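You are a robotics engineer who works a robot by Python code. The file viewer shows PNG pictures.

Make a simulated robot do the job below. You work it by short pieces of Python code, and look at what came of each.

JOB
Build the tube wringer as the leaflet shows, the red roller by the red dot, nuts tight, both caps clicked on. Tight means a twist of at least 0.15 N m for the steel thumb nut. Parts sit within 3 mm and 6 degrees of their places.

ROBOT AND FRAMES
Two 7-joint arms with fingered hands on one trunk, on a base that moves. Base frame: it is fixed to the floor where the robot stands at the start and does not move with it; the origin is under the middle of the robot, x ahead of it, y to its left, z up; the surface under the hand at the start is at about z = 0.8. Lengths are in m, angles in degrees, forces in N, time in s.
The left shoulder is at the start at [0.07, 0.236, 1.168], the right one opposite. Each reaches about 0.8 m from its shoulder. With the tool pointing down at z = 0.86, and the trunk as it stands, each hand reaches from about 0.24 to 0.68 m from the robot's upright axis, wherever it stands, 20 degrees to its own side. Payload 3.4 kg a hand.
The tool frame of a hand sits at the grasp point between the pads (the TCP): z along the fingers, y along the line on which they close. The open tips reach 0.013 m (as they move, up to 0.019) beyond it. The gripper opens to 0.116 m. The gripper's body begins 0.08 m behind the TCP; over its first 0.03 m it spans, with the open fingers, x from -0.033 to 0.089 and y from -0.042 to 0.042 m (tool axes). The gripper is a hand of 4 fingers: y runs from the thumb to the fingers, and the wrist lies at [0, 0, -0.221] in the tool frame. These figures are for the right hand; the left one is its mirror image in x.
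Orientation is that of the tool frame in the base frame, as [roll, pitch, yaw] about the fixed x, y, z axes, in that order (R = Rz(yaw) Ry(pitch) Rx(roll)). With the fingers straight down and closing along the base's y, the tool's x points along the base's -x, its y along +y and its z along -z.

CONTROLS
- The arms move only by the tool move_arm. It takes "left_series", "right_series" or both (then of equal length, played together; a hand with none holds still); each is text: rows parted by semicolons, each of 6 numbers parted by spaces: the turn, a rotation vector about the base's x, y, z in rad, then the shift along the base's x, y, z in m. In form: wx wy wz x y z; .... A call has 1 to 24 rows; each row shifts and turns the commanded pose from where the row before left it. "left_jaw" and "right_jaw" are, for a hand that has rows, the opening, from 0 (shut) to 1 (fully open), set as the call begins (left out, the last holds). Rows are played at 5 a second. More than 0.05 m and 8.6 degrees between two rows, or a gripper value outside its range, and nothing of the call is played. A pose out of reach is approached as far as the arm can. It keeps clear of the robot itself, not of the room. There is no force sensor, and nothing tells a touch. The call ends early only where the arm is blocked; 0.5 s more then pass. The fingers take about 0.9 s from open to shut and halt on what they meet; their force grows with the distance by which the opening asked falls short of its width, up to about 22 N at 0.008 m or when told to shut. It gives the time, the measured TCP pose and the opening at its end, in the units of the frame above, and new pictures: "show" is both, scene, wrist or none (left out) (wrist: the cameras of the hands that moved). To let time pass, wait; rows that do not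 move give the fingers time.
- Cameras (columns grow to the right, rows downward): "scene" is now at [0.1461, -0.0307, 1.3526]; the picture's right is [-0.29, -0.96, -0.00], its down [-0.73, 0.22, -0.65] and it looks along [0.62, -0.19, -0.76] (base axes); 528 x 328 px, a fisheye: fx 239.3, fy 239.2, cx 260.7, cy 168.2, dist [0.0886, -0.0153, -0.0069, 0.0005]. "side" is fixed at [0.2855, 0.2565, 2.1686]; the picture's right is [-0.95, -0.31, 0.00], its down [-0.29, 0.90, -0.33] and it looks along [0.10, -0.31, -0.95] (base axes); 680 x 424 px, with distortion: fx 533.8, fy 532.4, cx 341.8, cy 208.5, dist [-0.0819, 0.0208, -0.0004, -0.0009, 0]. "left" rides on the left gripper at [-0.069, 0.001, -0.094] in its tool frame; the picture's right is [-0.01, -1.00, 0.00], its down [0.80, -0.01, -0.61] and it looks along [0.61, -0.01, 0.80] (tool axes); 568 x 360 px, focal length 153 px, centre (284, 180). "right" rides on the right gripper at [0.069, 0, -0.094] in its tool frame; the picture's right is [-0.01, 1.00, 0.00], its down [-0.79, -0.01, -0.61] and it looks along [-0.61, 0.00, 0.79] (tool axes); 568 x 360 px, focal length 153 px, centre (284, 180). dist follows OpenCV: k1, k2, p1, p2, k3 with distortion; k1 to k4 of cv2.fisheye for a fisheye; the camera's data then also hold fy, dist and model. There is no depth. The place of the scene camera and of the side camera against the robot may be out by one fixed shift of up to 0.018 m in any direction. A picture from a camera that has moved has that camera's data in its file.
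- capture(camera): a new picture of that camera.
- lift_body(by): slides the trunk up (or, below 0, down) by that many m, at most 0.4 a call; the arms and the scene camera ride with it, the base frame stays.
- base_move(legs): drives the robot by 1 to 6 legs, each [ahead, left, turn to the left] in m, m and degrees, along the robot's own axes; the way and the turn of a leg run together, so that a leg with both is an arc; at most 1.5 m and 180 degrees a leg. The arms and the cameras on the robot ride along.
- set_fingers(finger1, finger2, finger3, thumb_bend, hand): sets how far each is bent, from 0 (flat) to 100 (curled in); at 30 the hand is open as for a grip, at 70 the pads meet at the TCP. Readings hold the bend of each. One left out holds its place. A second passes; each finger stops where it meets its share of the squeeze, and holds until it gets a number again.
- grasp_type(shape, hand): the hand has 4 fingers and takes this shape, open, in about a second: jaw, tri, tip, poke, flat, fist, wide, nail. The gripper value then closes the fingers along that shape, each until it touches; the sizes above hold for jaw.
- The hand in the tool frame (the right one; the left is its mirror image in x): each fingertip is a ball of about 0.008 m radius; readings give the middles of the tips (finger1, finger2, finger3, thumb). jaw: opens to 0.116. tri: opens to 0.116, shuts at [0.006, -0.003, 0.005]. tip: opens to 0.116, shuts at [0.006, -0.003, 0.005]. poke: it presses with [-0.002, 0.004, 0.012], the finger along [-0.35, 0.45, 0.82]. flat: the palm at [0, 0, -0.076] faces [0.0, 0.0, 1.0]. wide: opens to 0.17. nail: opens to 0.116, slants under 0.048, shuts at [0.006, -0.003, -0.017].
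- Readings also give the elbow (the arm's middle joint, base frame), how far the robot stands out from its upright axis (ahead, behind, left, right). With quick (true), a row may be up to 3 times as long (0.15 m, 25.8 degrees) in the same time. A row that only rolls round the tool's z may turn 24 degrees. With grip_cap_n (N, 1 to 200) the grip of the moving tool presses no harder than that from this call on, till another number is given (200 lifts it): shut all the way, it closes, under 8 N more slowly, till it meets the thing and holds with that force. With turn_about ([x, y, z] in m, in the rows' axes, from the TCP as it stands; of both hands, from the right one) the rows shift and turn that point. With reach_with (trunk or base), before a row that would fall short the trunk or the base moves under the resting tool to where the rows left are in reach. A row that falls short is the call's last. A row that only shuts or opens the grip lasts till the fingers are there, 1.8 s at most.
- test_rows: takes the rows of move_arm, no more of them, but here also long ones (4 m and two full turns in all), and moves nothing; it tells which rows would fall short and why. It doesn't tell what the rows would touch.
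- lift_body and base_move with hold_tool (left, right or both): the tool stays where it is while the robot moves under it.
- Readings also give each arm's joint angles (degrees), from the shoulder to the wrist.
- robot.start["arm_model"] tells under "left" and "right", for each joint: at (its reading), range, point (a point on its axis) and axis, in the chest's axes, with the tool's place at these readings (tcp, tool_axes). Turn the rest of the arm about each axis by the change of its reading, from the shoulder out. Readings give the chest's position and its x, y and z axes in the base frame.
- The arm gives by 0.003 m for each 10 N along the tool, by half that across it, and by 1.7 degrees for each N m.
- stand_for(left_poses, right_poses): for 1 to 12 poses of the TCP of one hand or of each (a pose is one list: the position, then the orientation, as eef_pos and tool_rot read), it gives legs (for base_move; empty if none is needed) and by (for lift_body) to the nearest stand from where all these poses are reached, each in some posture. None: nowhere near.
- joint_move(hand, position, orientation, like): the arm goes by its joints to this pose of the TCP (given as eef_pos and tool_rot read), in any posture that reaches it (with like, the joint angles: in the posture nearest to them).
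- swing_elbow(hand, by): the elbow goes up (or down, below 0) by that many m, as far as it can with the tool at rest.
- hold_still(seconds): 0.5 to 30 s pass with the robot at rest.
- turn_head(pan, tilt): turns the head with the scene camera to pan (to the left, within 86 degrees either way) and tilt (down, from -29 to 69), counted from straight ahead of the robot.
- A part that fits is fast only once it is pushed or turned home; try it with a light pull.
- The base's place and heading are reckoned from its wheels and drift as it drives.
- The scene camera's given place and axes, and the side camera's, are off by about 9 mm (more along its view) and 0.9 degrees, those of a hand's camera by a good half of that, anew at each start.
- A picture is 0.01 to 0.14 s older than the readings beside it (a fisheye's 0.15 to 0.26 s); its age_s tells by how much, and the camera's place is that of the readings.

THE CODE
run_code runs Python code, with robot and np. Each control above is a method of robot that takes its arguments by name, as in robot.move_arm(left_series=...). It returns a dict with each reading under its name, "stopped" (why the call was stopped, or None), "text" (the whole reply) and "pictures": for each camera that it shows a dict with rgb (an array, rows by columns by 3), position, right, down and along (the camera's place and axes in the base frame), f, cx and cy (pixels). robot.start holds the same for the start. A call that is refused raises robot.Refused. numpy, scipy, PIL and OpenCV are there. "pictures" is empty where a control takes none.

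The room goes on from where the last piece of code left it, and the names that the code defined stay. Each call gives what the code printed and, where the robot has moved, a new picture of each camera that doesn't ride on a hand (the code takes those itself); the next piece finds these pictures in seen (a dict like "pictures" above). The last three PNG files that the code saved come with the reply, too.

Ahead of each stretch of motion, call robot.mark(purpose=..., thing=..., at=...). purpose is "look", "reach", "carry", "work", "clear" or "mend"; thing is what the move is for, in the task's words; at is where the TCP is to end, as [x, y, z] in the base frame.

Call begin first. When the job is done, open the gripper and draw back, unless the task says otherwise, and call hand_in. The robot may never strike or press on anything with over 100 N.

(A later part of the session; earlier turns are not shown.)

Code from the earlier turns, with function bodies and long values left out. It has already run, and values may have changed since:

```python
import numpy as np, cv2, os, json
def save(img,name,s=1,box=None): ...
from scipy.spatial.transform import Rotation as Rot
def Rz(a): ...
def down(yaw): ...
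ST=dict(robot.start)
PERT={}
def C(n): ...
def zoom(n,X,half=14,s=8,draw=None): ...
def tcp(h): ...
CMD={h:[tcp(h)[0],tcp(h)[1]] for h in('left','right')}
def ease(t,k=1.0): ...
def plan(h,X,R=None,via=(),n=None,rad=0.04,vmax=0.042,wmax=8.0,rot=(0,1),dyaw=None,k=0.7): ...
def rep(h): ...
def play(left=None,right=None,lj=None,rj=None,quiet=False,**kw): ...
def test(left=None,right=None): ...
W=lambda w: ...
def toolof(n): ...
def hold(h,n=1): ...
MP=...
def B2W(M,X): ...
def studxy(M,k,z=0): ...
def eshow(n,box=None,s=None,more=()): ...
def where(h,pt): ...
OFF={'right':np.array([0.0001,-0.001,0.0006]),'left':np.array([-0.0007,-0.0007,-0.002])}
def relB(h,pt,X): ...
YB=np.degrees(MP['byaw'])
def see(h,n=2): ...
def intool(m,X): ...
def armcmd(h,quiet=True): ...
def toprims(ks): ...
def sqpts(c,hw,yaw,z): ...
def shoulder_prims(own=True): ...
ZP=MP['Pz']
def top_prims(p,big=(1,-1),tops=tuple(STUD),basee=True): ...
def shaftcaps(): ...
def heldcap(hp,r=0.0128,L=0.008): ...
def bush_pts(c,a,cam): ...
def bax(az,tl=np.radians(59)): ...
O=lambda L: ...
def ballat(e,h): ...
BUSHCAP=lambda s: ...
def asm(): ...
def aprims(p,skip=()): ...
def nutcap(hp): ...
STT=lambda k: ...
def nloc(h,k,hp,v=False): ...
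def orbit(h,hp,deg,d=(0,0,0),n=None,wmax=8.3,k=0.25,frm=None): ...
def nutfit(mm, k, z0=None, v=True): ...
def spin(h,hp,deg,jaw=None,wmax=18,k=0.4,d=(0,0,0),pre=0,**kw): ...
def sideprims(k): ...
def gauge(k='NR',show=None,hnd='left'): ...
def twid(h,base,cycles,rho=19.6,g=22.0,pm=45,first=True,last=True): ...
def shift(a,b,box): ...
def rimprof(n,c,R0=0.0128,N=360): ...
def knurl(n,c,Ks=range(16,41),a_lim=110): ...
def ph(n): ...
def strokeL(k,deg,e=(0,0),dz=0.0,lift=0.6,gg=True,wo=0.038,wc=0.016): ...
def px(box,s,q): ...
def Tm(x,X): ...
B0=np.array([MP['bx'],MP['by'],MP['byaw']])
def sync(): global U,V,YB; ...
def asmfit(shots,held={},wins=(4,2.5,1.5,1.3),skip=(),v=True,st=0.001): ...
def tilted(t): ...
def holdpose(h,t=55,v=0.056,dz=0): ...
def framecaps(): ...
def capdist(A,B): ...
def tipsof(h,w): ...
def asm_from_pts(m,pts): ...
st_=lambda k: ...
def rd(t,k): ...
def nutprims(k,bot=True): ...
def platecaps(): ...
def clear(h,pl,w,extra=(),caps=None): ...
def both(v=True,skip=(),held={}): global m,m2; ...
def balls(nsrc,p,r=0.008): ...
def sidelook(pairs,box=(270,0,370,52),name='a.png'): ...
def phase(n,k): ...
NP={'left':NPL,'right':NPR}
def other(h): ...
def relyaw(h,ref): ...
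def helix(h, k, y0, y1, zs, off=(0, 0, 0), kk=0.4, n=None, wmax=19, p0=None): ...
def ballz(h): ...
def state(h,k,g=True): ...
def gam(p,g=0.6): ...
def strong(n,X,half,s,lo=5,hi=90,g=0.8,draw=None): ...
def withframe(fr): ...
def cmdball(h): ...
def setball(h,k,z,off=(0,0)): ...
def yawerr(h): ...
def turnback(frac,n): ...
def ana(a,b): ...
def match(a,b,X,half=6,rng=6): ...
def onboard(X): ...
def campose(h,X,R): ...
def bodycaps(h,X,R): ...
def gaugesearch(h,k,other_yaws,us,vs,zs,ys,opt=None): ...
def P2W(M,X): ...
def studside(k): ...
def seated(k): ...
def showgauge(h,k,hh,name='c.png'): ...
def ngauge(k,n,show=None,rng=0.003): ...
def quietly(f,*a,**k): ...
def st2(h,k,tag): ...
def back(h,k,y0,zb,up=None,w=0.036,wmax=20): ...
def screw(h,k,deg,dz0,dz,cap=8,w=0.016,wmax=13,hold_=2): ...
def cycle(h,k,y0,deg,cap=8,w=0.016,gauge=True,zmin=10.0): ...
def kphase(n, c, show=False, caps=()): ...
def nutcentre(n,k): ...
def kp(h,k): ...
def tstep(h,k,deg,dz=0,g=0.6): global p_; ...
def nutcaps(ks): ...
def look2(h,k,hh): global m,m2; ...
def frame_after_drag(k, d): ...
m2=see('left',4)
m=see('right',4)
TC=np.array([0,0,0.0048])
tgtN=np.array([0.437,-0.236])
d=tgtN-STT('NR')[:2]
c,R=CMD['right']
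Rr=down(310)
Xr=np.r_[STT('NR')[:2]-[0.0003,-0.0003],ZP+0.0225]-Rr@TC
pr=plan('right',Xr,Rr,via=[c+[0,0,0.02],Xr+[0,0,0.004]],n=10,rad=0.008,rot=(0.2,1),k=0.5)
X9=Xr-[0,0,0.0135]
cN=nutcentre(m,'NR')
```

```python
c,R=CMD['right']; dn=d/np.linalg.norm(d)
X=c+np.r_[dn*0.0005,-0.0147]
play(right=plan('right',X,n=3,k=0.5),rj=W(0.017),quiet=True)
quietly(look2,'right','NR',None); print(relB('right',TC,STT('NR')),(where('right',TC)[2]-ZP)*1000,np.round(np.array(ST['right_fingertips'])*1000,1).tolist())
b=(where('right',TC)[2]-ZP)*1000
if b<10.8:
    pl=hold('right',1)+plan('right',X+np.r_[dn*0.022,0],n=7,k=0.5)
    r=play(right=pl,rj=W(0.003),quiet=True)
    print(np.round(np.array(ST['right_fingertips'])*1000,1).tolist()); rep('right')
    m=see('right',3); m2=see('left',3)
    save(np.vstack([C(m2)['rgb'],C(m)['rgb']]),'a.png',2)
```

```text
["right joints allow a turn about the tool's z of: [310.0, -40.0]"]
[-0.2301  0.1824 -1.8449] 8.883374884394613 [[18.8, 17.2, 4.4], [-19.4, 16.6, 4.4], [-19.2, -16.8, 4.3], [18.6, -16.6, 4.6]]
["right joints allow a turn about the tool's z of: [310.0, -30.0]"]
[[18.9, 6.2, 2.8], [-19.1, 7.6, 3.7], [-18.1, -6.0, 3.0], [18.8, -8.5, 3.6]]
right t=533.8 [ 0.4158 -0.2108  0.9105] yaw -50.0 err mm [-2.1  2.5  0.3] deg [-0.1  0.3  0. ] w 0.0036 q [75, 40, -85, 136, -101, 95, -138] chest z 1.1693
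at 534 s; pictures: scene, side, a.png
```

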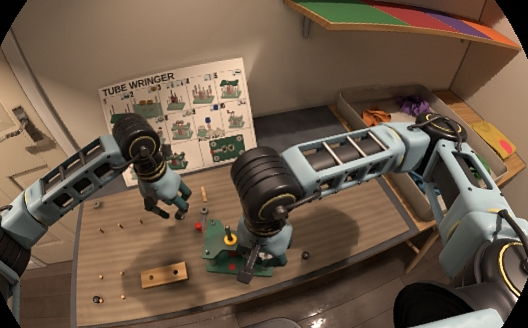

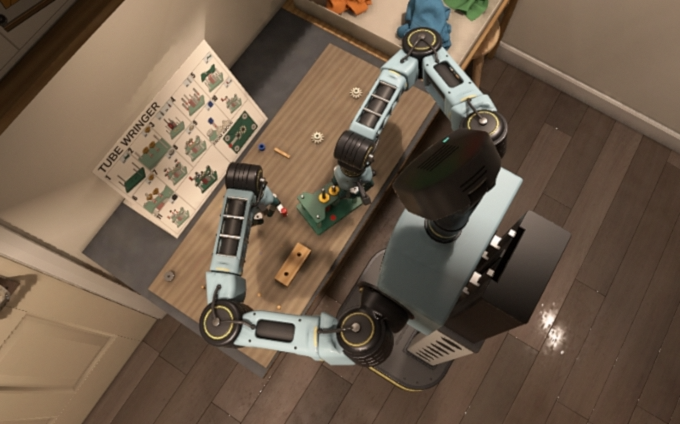

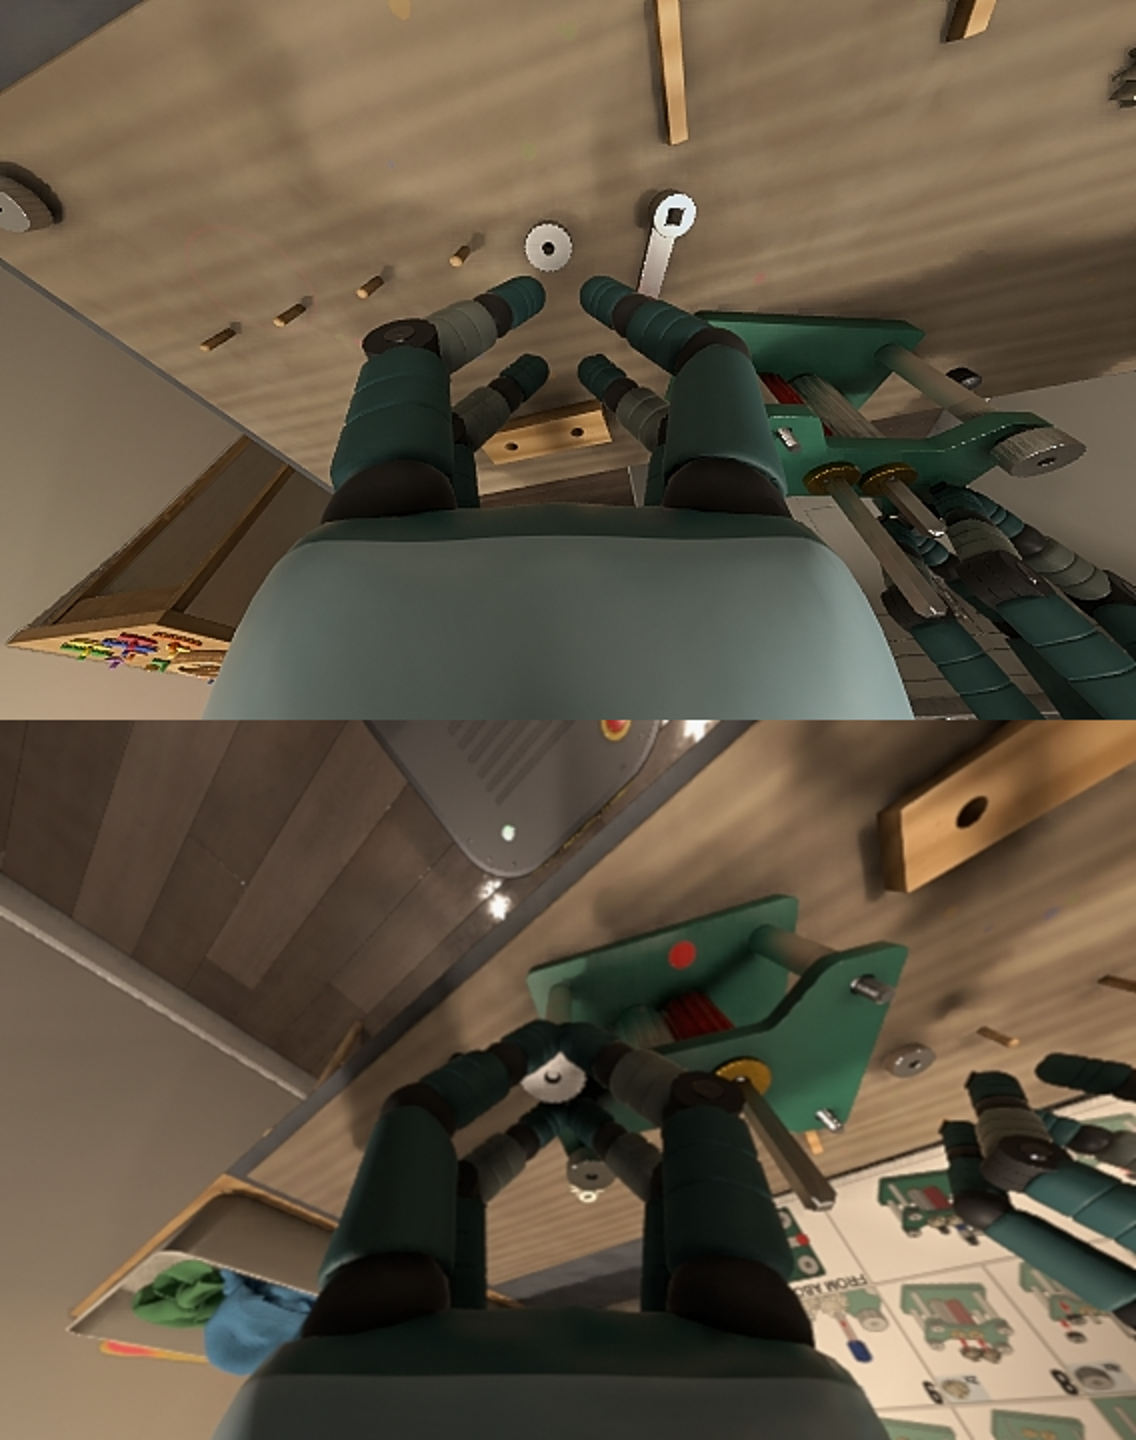

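```python
hp=lambda x,y,oy=0:((x+0.5)/2-0.5,(y-oy+0.5)/2-0.5)
asm_from_pts(m,[(lambda M:studxy(M,'NL',M['sz']),hp(886,993,720)),(lambda M:studxy(M,'FL',M['sz']),hp(836,1124,720)),(lambda M:B2W(M,[M['dota'],0.0155,0]),hp(682,955,720))])
asmfit([m,m2],wins=(5,3,2,1.3),skip=('NR',))
print(relB('right',TC,STT('NR')),(where('right',TC)[2]-ZP)*1000, STT('NR'))
save(eshow(m),'a.png')
```

```text
[ 0.1 -0.4  1.2  2.9 -1.6 -1.4]
frame: shift [-9.5  8.8] turn -20.4
bx=469.25(0.76) by=-179.73(0.73) byaw=-34.89(0.12)
ri322_ pert [0.15 0.12 0.64] [ 0.01 -0.   -0.02] sd [0.76 0.73 0.25] pa:15/0.20 pw:17/0.15 pb:25/0.22 psh:24/0.32 topFL:10/0.43 topNL:12/0.27 eu-1:60/0.15 ev1:10/0.13 ev-1:7/0.36 bush:9/0.49
le323_ pert [-0.24 -0.22 -1.06] [ 0.02 -0.    0.03] sd [0.76 0.73 0.38] pw:15/0.28 pa:7/1.04 pb:4/0.65 psh:28/0.15 topFL:3/0.60 eu1:52/0.16 ev-1:21/0.08 bush:5/0.81
frame: shift [-7.2 11.4] turn -20.5
[ 6.2449  3.3383 -1.5703] 9.157969047302593 [ 0.4091 -0.2084  0.9083]
at 534 s; pictures: a.png
```

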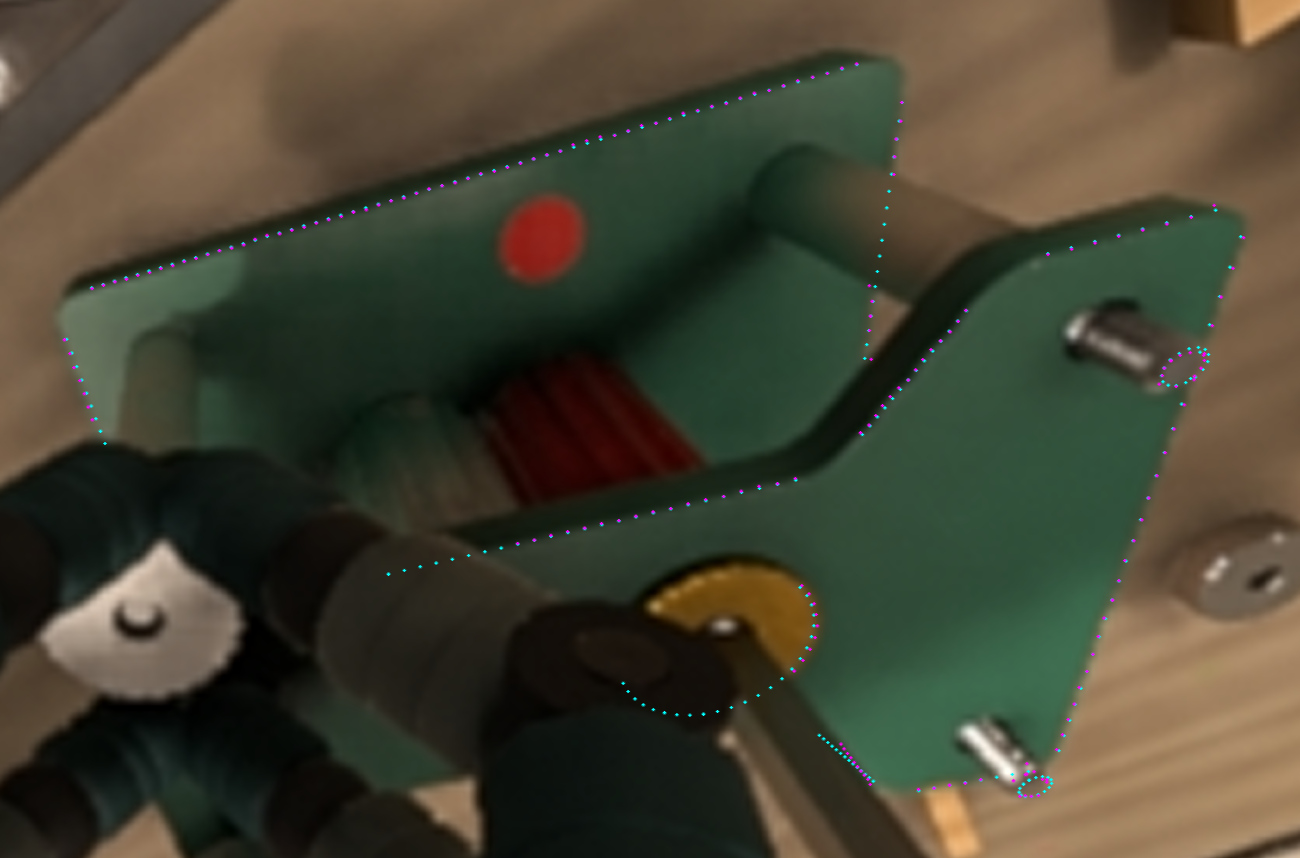

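```python
def pusharc(piv,deg,corr=(0,0,0),n=7):
    c,R=CMD['right']; S=STT('NR'); piv=np.r_[piv,S[2]]; pl=[]
    for i in range(1,n+1):
        s=ease(i/n,0.5); pl.append((c+Rz(deg*s)@(S-piv)-(S-piv)+np.array(corr)*min(1,i/3),R))
    b=np.array([MP['bx'],MP['by'],S[2]]); b1=piv+Rz(deg)@(b-piv)
    return pl,(b1[0],b1[1],MP['byaw']+np.radians(deg))
pl,fa=pusharc((0.516,-0.146),11,corr=-0.0025*np.array([0.766,0.643,0]))
S0=STT('NR').copy(); y0=YB
r=play(right=pl); withframe(fa)
m=see('right',3); m2=see('left',3)
asmfit([m,m2],wins=(9,7,5,3,2,1.3),skip=('NR',))
print(relB('right',TC,STT('NR')),(where('right',TC)[2]-ZP)*1000, STT('NR'),(STT('NR')-S0)*1000,YB-y0,np.round(np.array(ST['right_fingertips'])*1000,1).tolist())
save(eshow(m),'a.png'); save(np.vstack([C(m2)['rgb'],C(m)['rgb']]),'b.png',2)
```

```text
["right joints allow a turn about the tool's z of: [320.0, -20.0]"]
right t=535.8 [ 0.4291 -0.2325  0.9106] yaw -50.0 err mm [-0.8  1.6  0.4] deg [-0.   0.4  0. ] w 0.004 q [75, 45, -84, 135, -100, 94, -144] chest z 1.1694
bx=473.88(0.75) by=-190.80(0.73) byaw=-23.35(0.11)
ri324_ pert [0.55 0.79 0.43] [-0.03 -0.01  0.01] sd [0.75 0.73 0.22] pw:23/0.06 pa:14/0.33 pb:24/0.29 psh:14/0.25 topFL:11/0.22 topNL:16/0.07 eu-1:60/0.06 ev1:7/0.22 ev-1:7/0.44 bush:6/0.28
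le325_ pert [-0.45 -0.68 -0.75] [-0.01  0.01  0.02] sd [0.75 0.74 0.37] pw:27/0.70 pa:3/0.57 pb:3/0.70 psh:28/0.25 eu1:51/0.15 eu-1:9/0.87 ev-1:24/0.13 bush:6/0.75
frame: shift [-2.6  0.3] turn -8.9
[ 7.7259  0.7754 -0.2664] 10.461865171220275 [ 0.4207 -0.2309  0.9083] [ 11.5836 -22.5256   0.    ] 11.538313204368606 [[18.8, 8.0, 3.4], [-19.9, 8.8, 3.8], [-19.3, -7.0, 4.5], [19.1, -11.5, 5.5]]
at 536 s; pictures: scene, side, a.png, b.png
```

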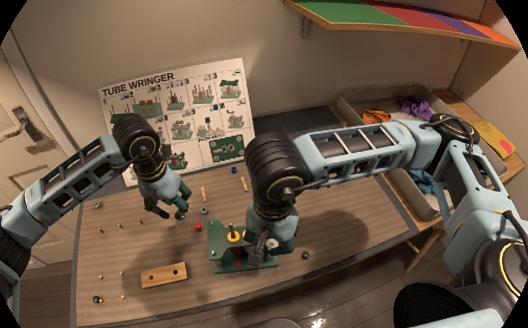

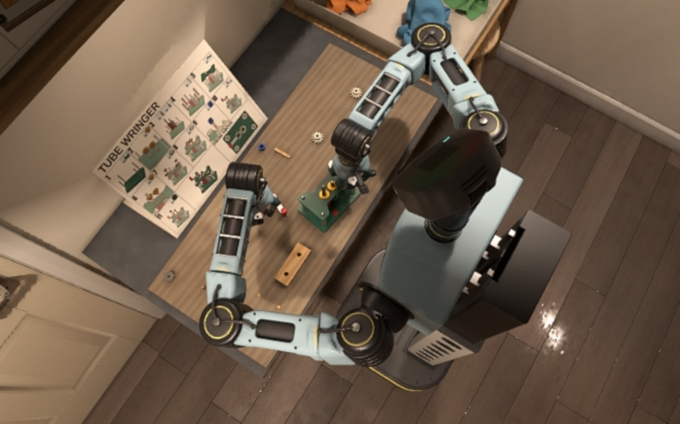

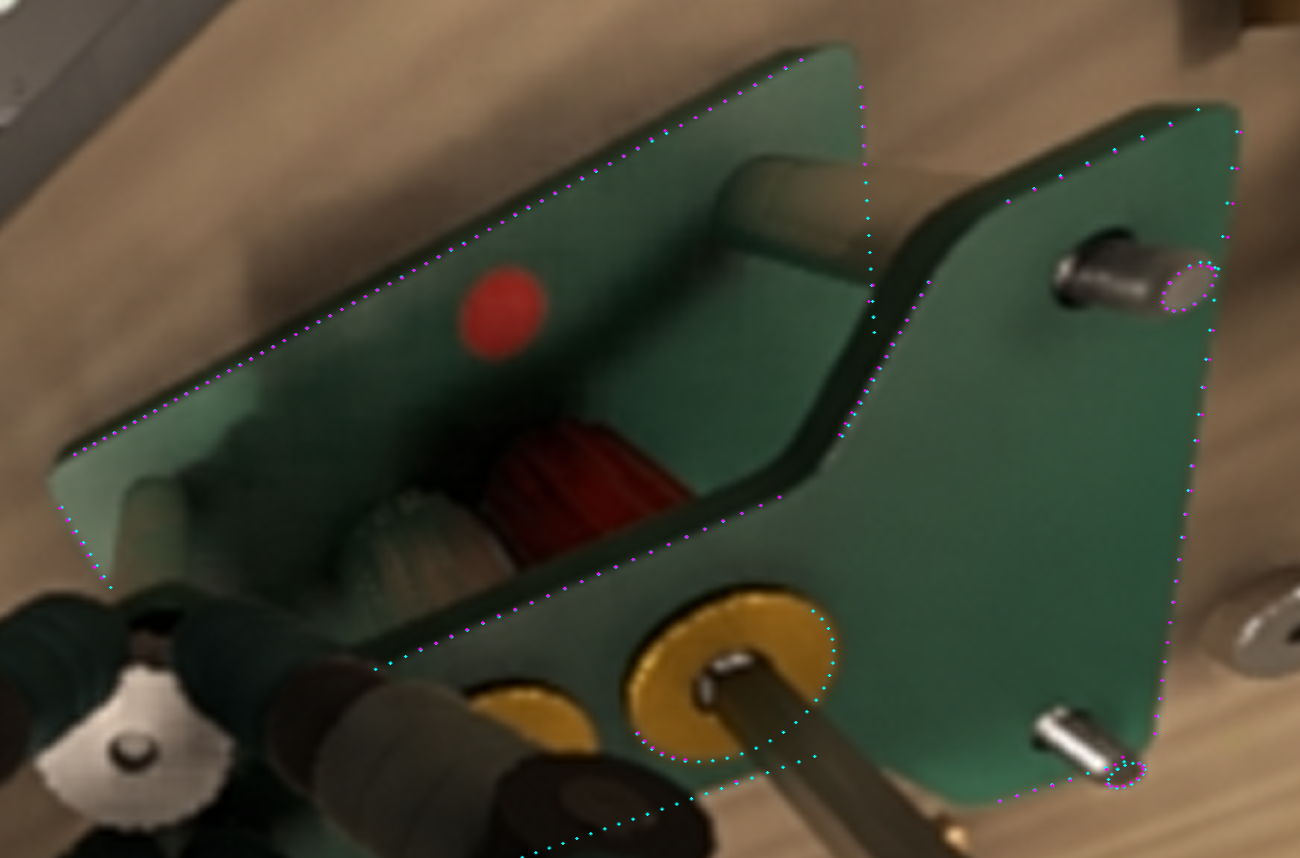

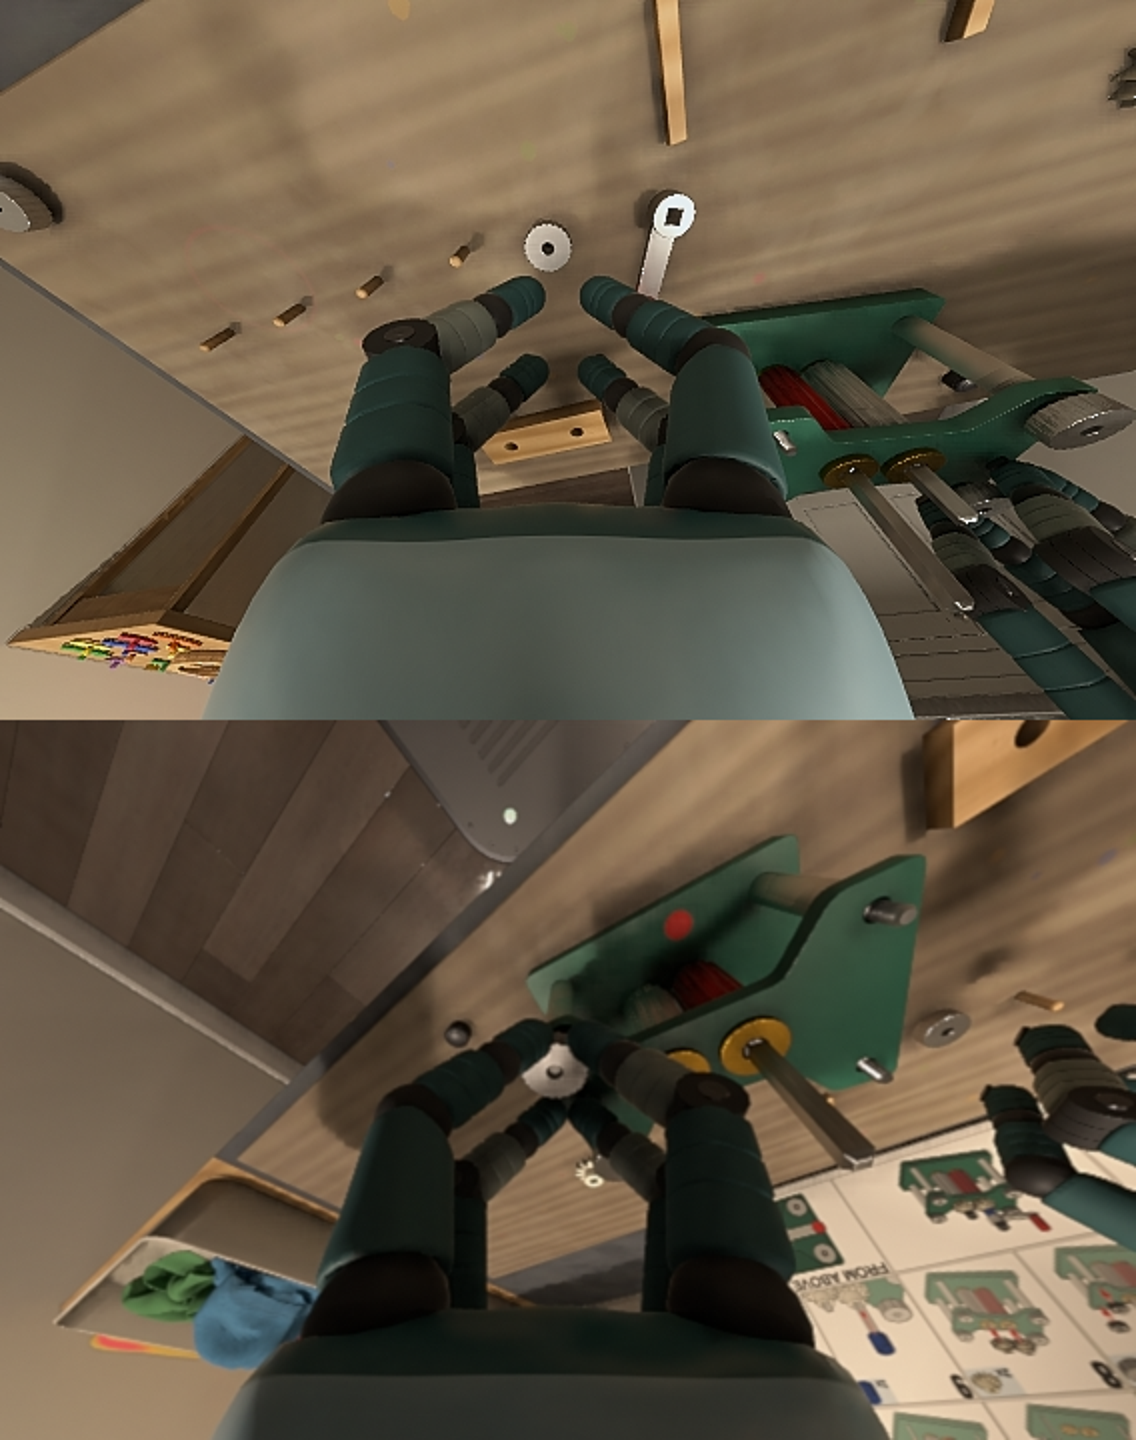

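```python
pl,fa=pusharc((0.520,-0.160),11.0,corr=np.array([-0.0008,-0.0007,-0.0008]))
S0=STT('NR').copy(); y0=YB
r=play(right=pl,rj=0); withframe(fa)
m=see('right',3); m2=see('left',3)
asmfit([m,m2],wins=(9,7,5,3,2,1.3),skip=('NR',))
print(relB('right',TC,STT('NR')),(where('right',TC)[2]-ZP)*1000, STT('NR'),(STT('NR')-S0)*1000,YB-y0,np.round(np.array(ST['right_fingertips'])*1000,1).tolist())
save(eshow(m),'a.png'); save(np.vstack([C(m2)['rgb'],C(m)['rgb']]),'b.png',2)
```

```text
STOPPED: stopped in row 4 (right hand): the arm was blocked; the commanded pose is now the measured one
["right joints allow a turn about the tool's z of: [320.0, -20.0]", 'stopped in row 4 (right hand): the arm was blocked; the commanded pose is now the measured one']
right t=537.1 [ 0.4294 -0.2361  0.9111] yaw -50.0 err mm [-15.   16.4   1.7] deg [0.1 0.3 0. ] w 0.0008 q [75, 45, -84, 135, -100, 94, -145] chest z 1.1705
bx=476.52(0.74) by=-193.88(0.73) byaw=-20.11(0.10)
ri326_ pert [ 0.69 -0.81  0.03] [-0.04  0.03 -0.02] sd [0.74 0.73 0.2 ] pa:14/0.27 pw:23/0.15 pb:24/0.41 psh:28/0.14 topFL:12/0.30 topNL:16/0.09 eu-1:60/0.08 ev1:5/0.11 ev-1:6/0.31 bush:11/0.74
le327_ pert [-0.53  0.61 -1.42] [-0.02  0.01  0.  ] sd [0.74 0.73 0.33] pw:36/0.52 pa:3/0.38 pb:4/0.50 psh:36/0.29 topFL:3/0.96 eu1:51/0.14 eu-1:15/0.67 ev-1:25/0.32 bush:13/0.66
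frame: shift [ 0.  -2.8] turn -5.7
[ 4.9799  2.2189 -1.7236] 9.00473183531103 [ 0.4256 -0.237   0.9083] [ 4.992  -6.0253  0.    ] 3.2365013767952178 [[19.1, 1.1, 1.6], [-19.4, 5.2, 3.4], [-18.6, -4.0, 3.2], [18.2, -5.1, 3.2]]
at 537 s; pictures: scene, side, a.png, b.png
```

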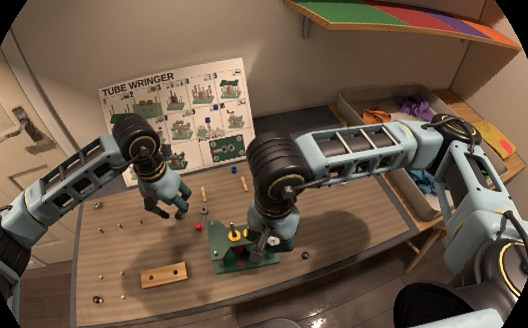

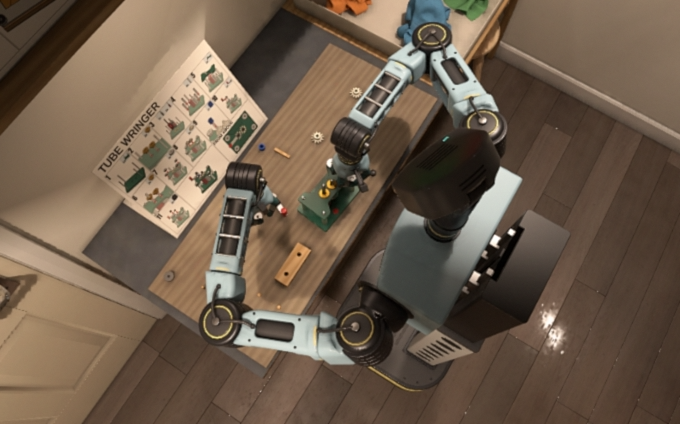

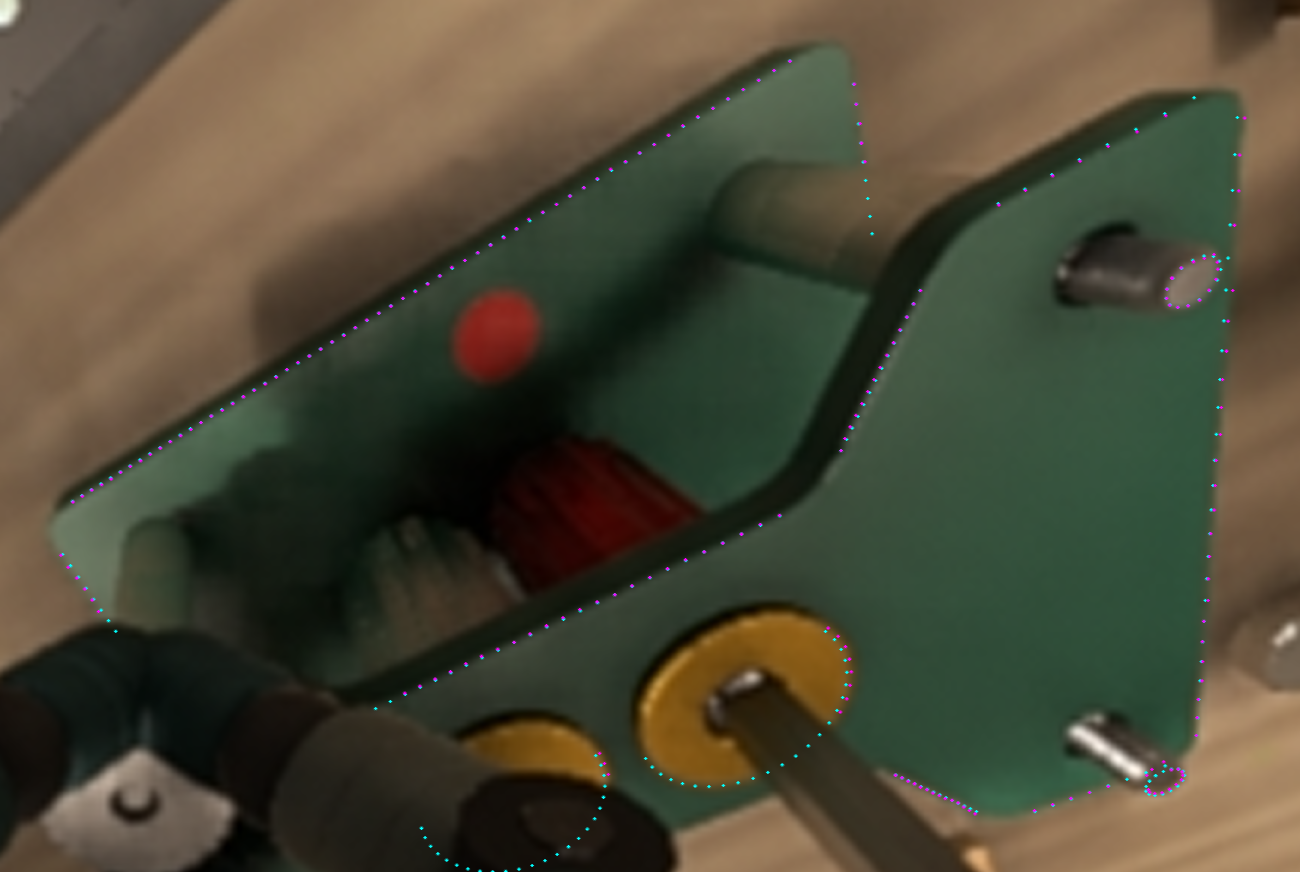

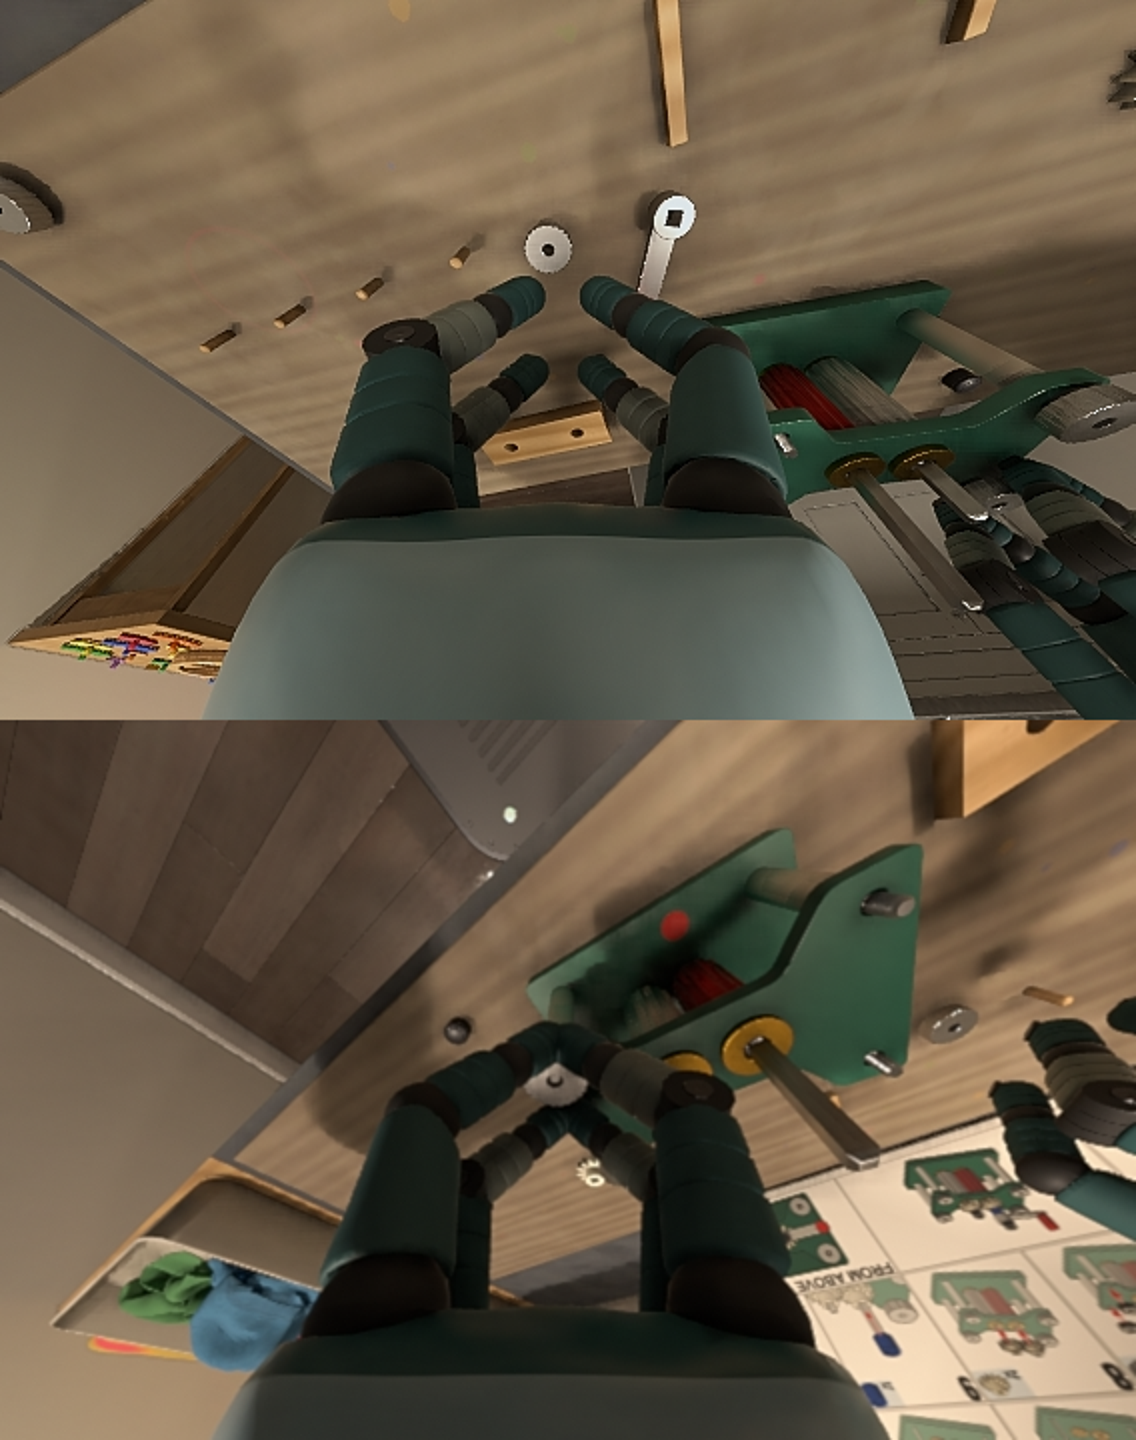

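```python
p,R=tcp('right'); CMD['right']=[p.copy(),R.copy()]
a=armcmd('right'); print(a-p); CMD['right'][0]=a
print(np.degrees(Rot.from_matrix(R@down(310).T).as_rotvec()))
OFF['right']=toolof(m)[0]-a; print(OFF)
Rr=down(YB+298); Xr=np.r_[STT('NR')[:2]-[0.0,0.0003],ZP+0.0090]-Rr@NP['right']
c,R=CMD['right']
pr=[(c+[-0.001,0.001,0.0015],R)]*2
CMDs=CMD['right']; CMD['right']=list(pr[-1]); pr=pr+plan('right',Xr,Rr,via=[(c+Xr)/2+[0,0,0.003]],n=5,k=0.5); CMD['right']=CMDs
print(clear('right',pr,0.036,caps=nutcaps(['FR'])),clear('right',pr,0.036,caps=nutcaps(['NR'])),clear('right',pr,0.036,caps=shaftcaps()+BUSHCAP(1)+BUSHCAP(-1)))
print([round(((p+R@NP['right'])[2]-ZP)*1000,1) for p,R in pr])
```

```text
[ 0.0006 -0.0005 -0.0002]
[0.1013 0.346  0.0005]
{'right': array([0.0011, 0.    , 0.0005]), 'left': array([-0.0006, -0.0013, -0.0005])}
[17, 17, 12, 8, 6, 8, 10] [8, 8, 8, 8, 5, 5, 5] [5, 5, 10, 6, 5, 8, 11]
[np.float64(10.1), np.float64(10.1), np.float64(10.6), np.float64(11.2), np.float64(11.0), np.float64(9.9), np.float64(9.0)]
at 537 s; pictures: scene, side
```

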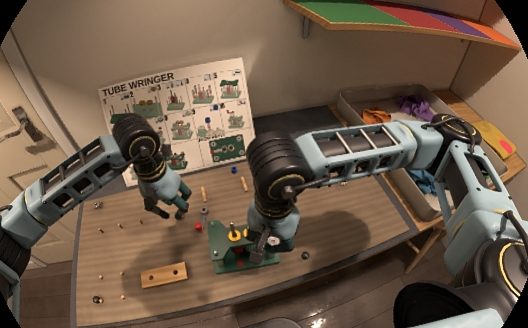

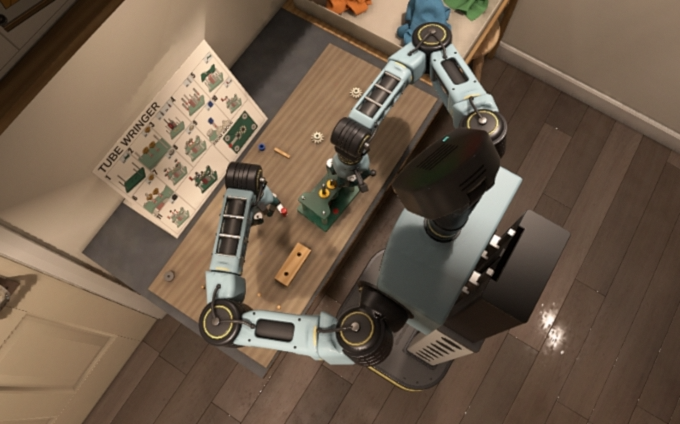

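```python
robot.mark(purpose='work',thing='near right thumb nut: tighten it',at=Xr.tolist())
play(right=pr,rj=W(0.034),quick=True,quiet=True)
MP['nt']=0.0122
st2('right','NR',' open '); p_=kp('right','NR'); print(armcmd('right')-CMD['right'][0])
save(zoom(gam(C(m)),STT('NR'),60,8),'a.png'); save(zoom(gam(C(m2)),STT('NR'),40,12),'b.png')
```

```text
["right joints allow a turn about the tool's z of: [290.0, -50.0]"]
 open  t=539 rel [2.4 0.2] ball 9.2 off z 0.5 y [ 25.2  24.9 -25.3 -25.4] frame [-1.3 -2.9 -6. ] yawerr 0.06
   phase rel frame 10.0 [(4.6, 0.12, 100), (4.7, 0.14, 107), (4.6, 0.13, 208)] nut in tool [19.1 -1.4  2.2]
[ 0.0002 -0.0001 -0.0002]
at 539 s; pictures: scene, side, a.png, b.png
```

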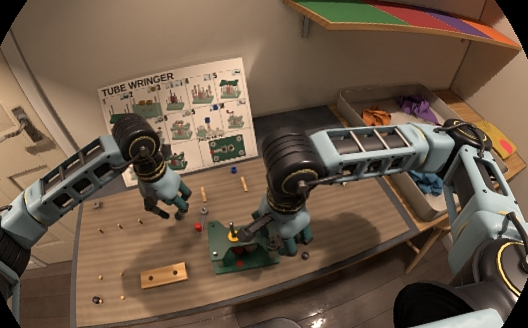

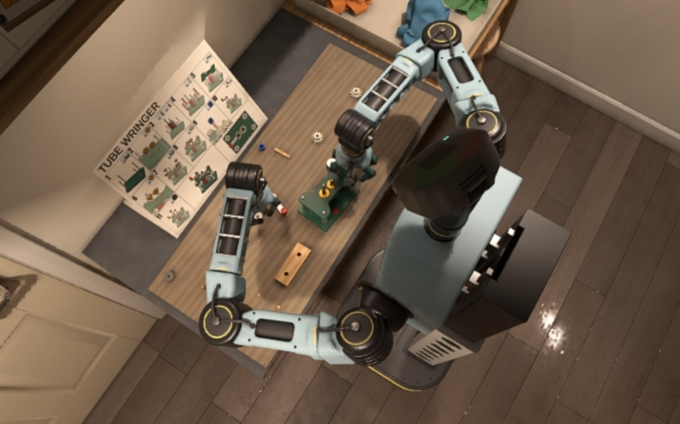

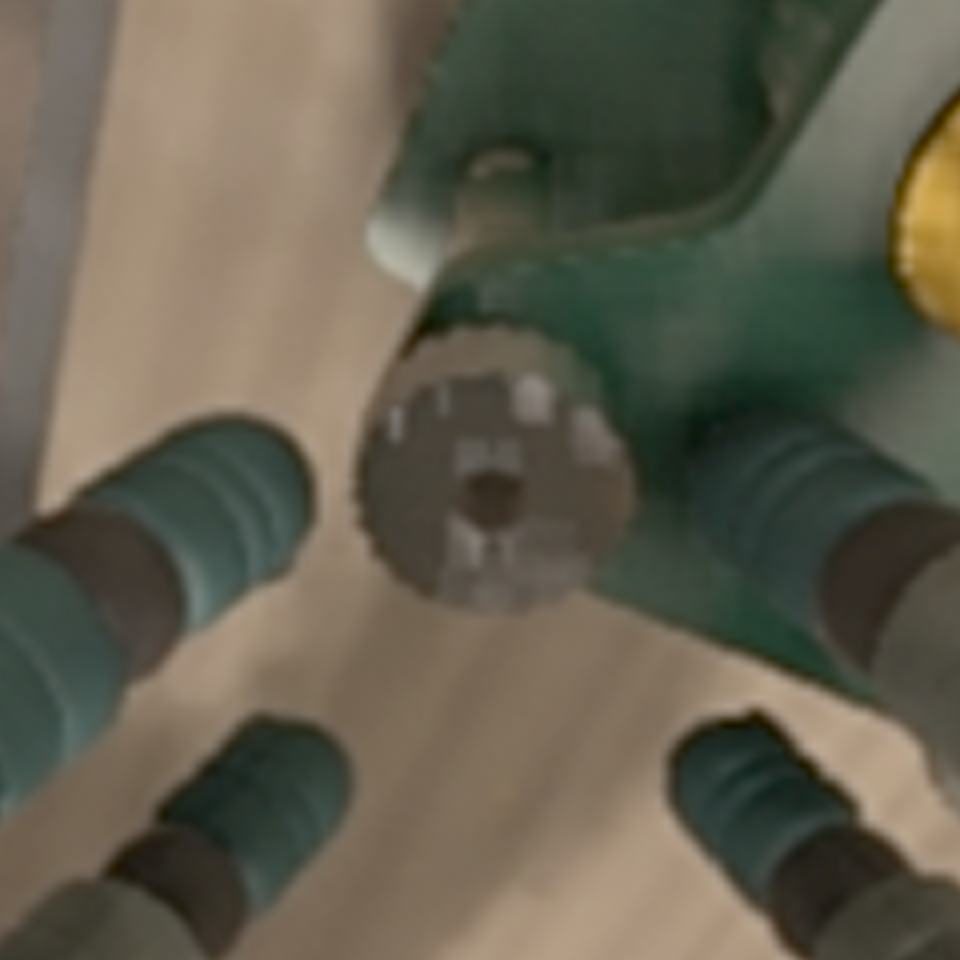

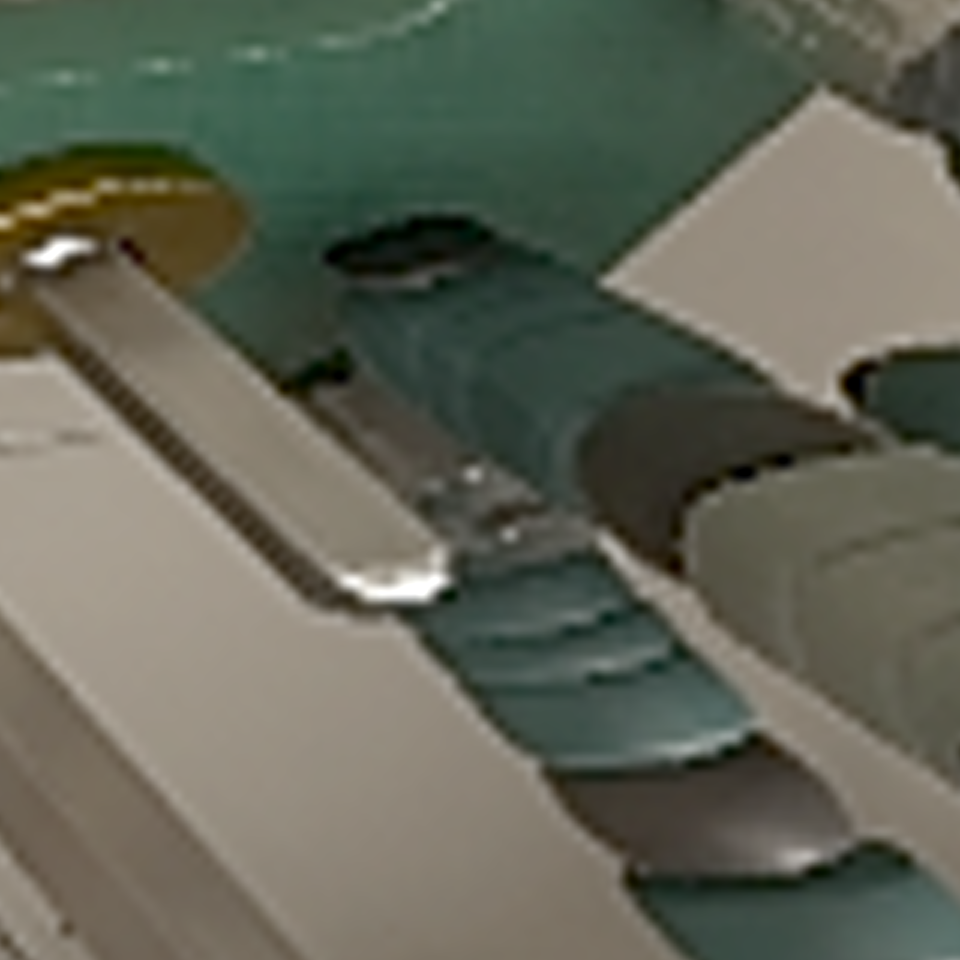

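```python
c,R=CMD['right']; c1=c+R@np.array([0,-0.0012,0.0003])
quietly(play,right=[(c1,R)]*2+orbit('right',NP['right'],-22.5,frm=(c1,R)),rj=W(0.012),grip_cap_n=13,quiet=True)
e,b,fr,y=st2('right','NR',' shut '); p1=kp('right','NR'); print('moved',(p_-p1+2)%15-2); p_=p1
if b<10.5 and np.abs(e[:2]).max()<3:
    r,b,dp=tstep('right','NR',37.5)
save(zoom(gam(C(m)),STT('NR'),60,8),'a.png')
```

```text
shut  t=541 rel [ 1.3 -0.7] ball 10.8 off z 0.7 y [ 14.9   3.6  -5.3 -15.6] frame [-1.4 -3.3 -5.8] yawerr 0.22
   phase rel frame 11.1 [(5.4, 0.13, 90), (6.3, 0.17, 92), (5.9, 0.15, 182)] nut in tool [19.3 -0.7  2.1]
moved -1.1478000977805323
at 541 s; pictures: scene, side, a.png
```

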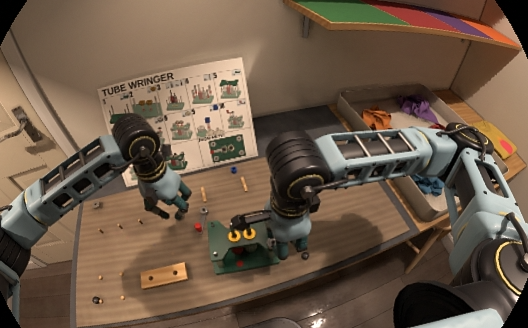

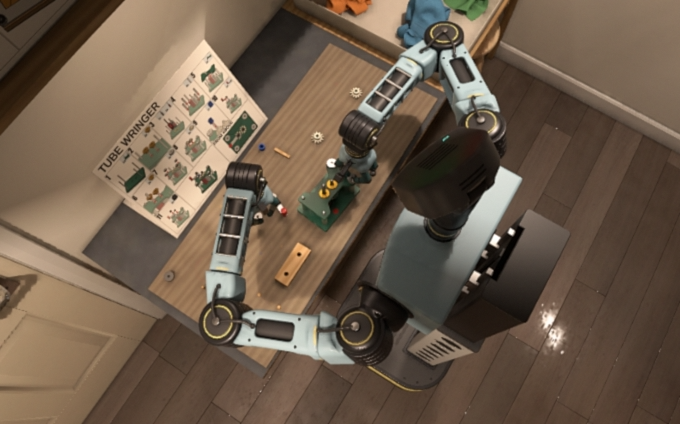

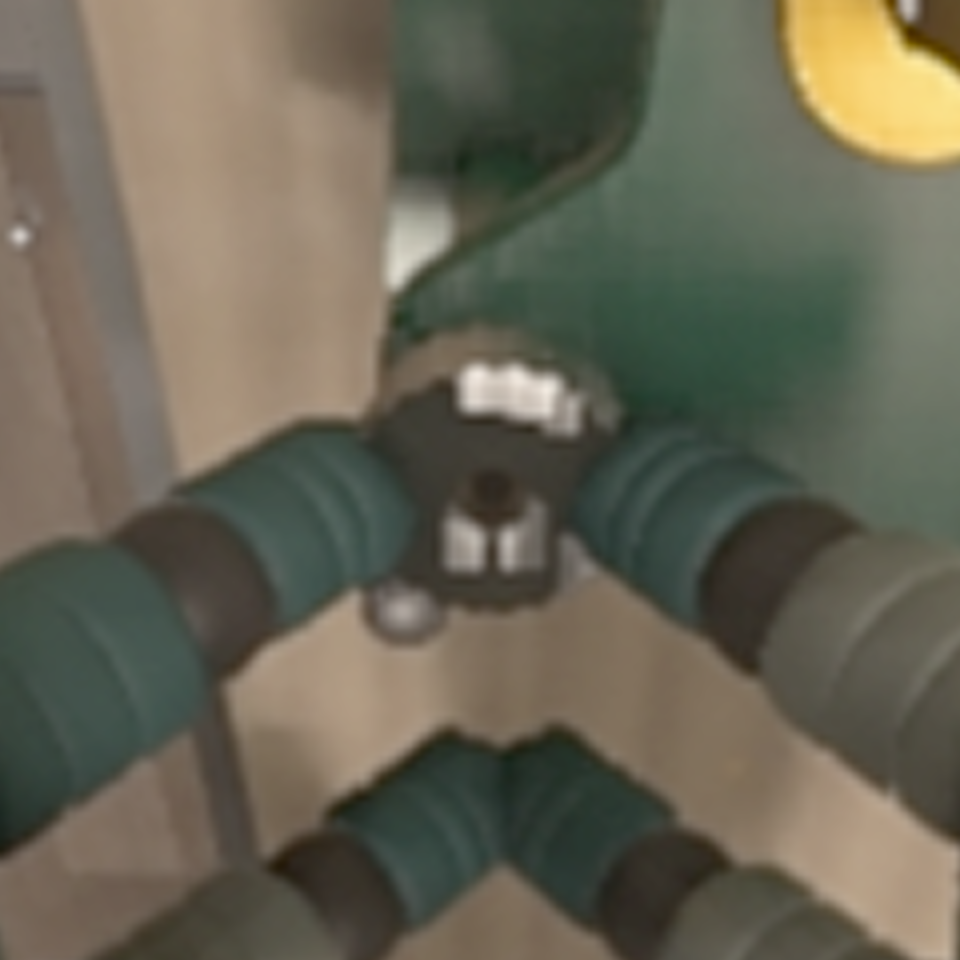

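```python
r,b,dp=tstep('right','NR',22.5,dz=-1.2)
print(np.round(np.array(ST['right_fingertips'])*1000,1).tolist())
save(zoom(gam(C(m)),STT('NR'),60,8),'a.png')
```

```text
turn  t=543 rel [1.  0.5] ball 10.5 off z 3.1 y [ 16.3   9.9 -10.7 -15.8] frame [-1.6 -3.1 -5.6] yawerr 0.17
   phase rel frame 12.1 [(7.0, 0.15, 118), (8.0, 0.04, 63), (7.1, 0.11, 181)] nut in tool [18.3 -0.3  3.3]
   moved (mod 15) -1.0 None
[[19.5, 16.3, 5.1], [-18.9, 9.9, 4.5], [-19.2, -10.7, 3.5], [18.0, -15.8, 4.8]]
at 543 s; pictures: scene, side, a.png
```

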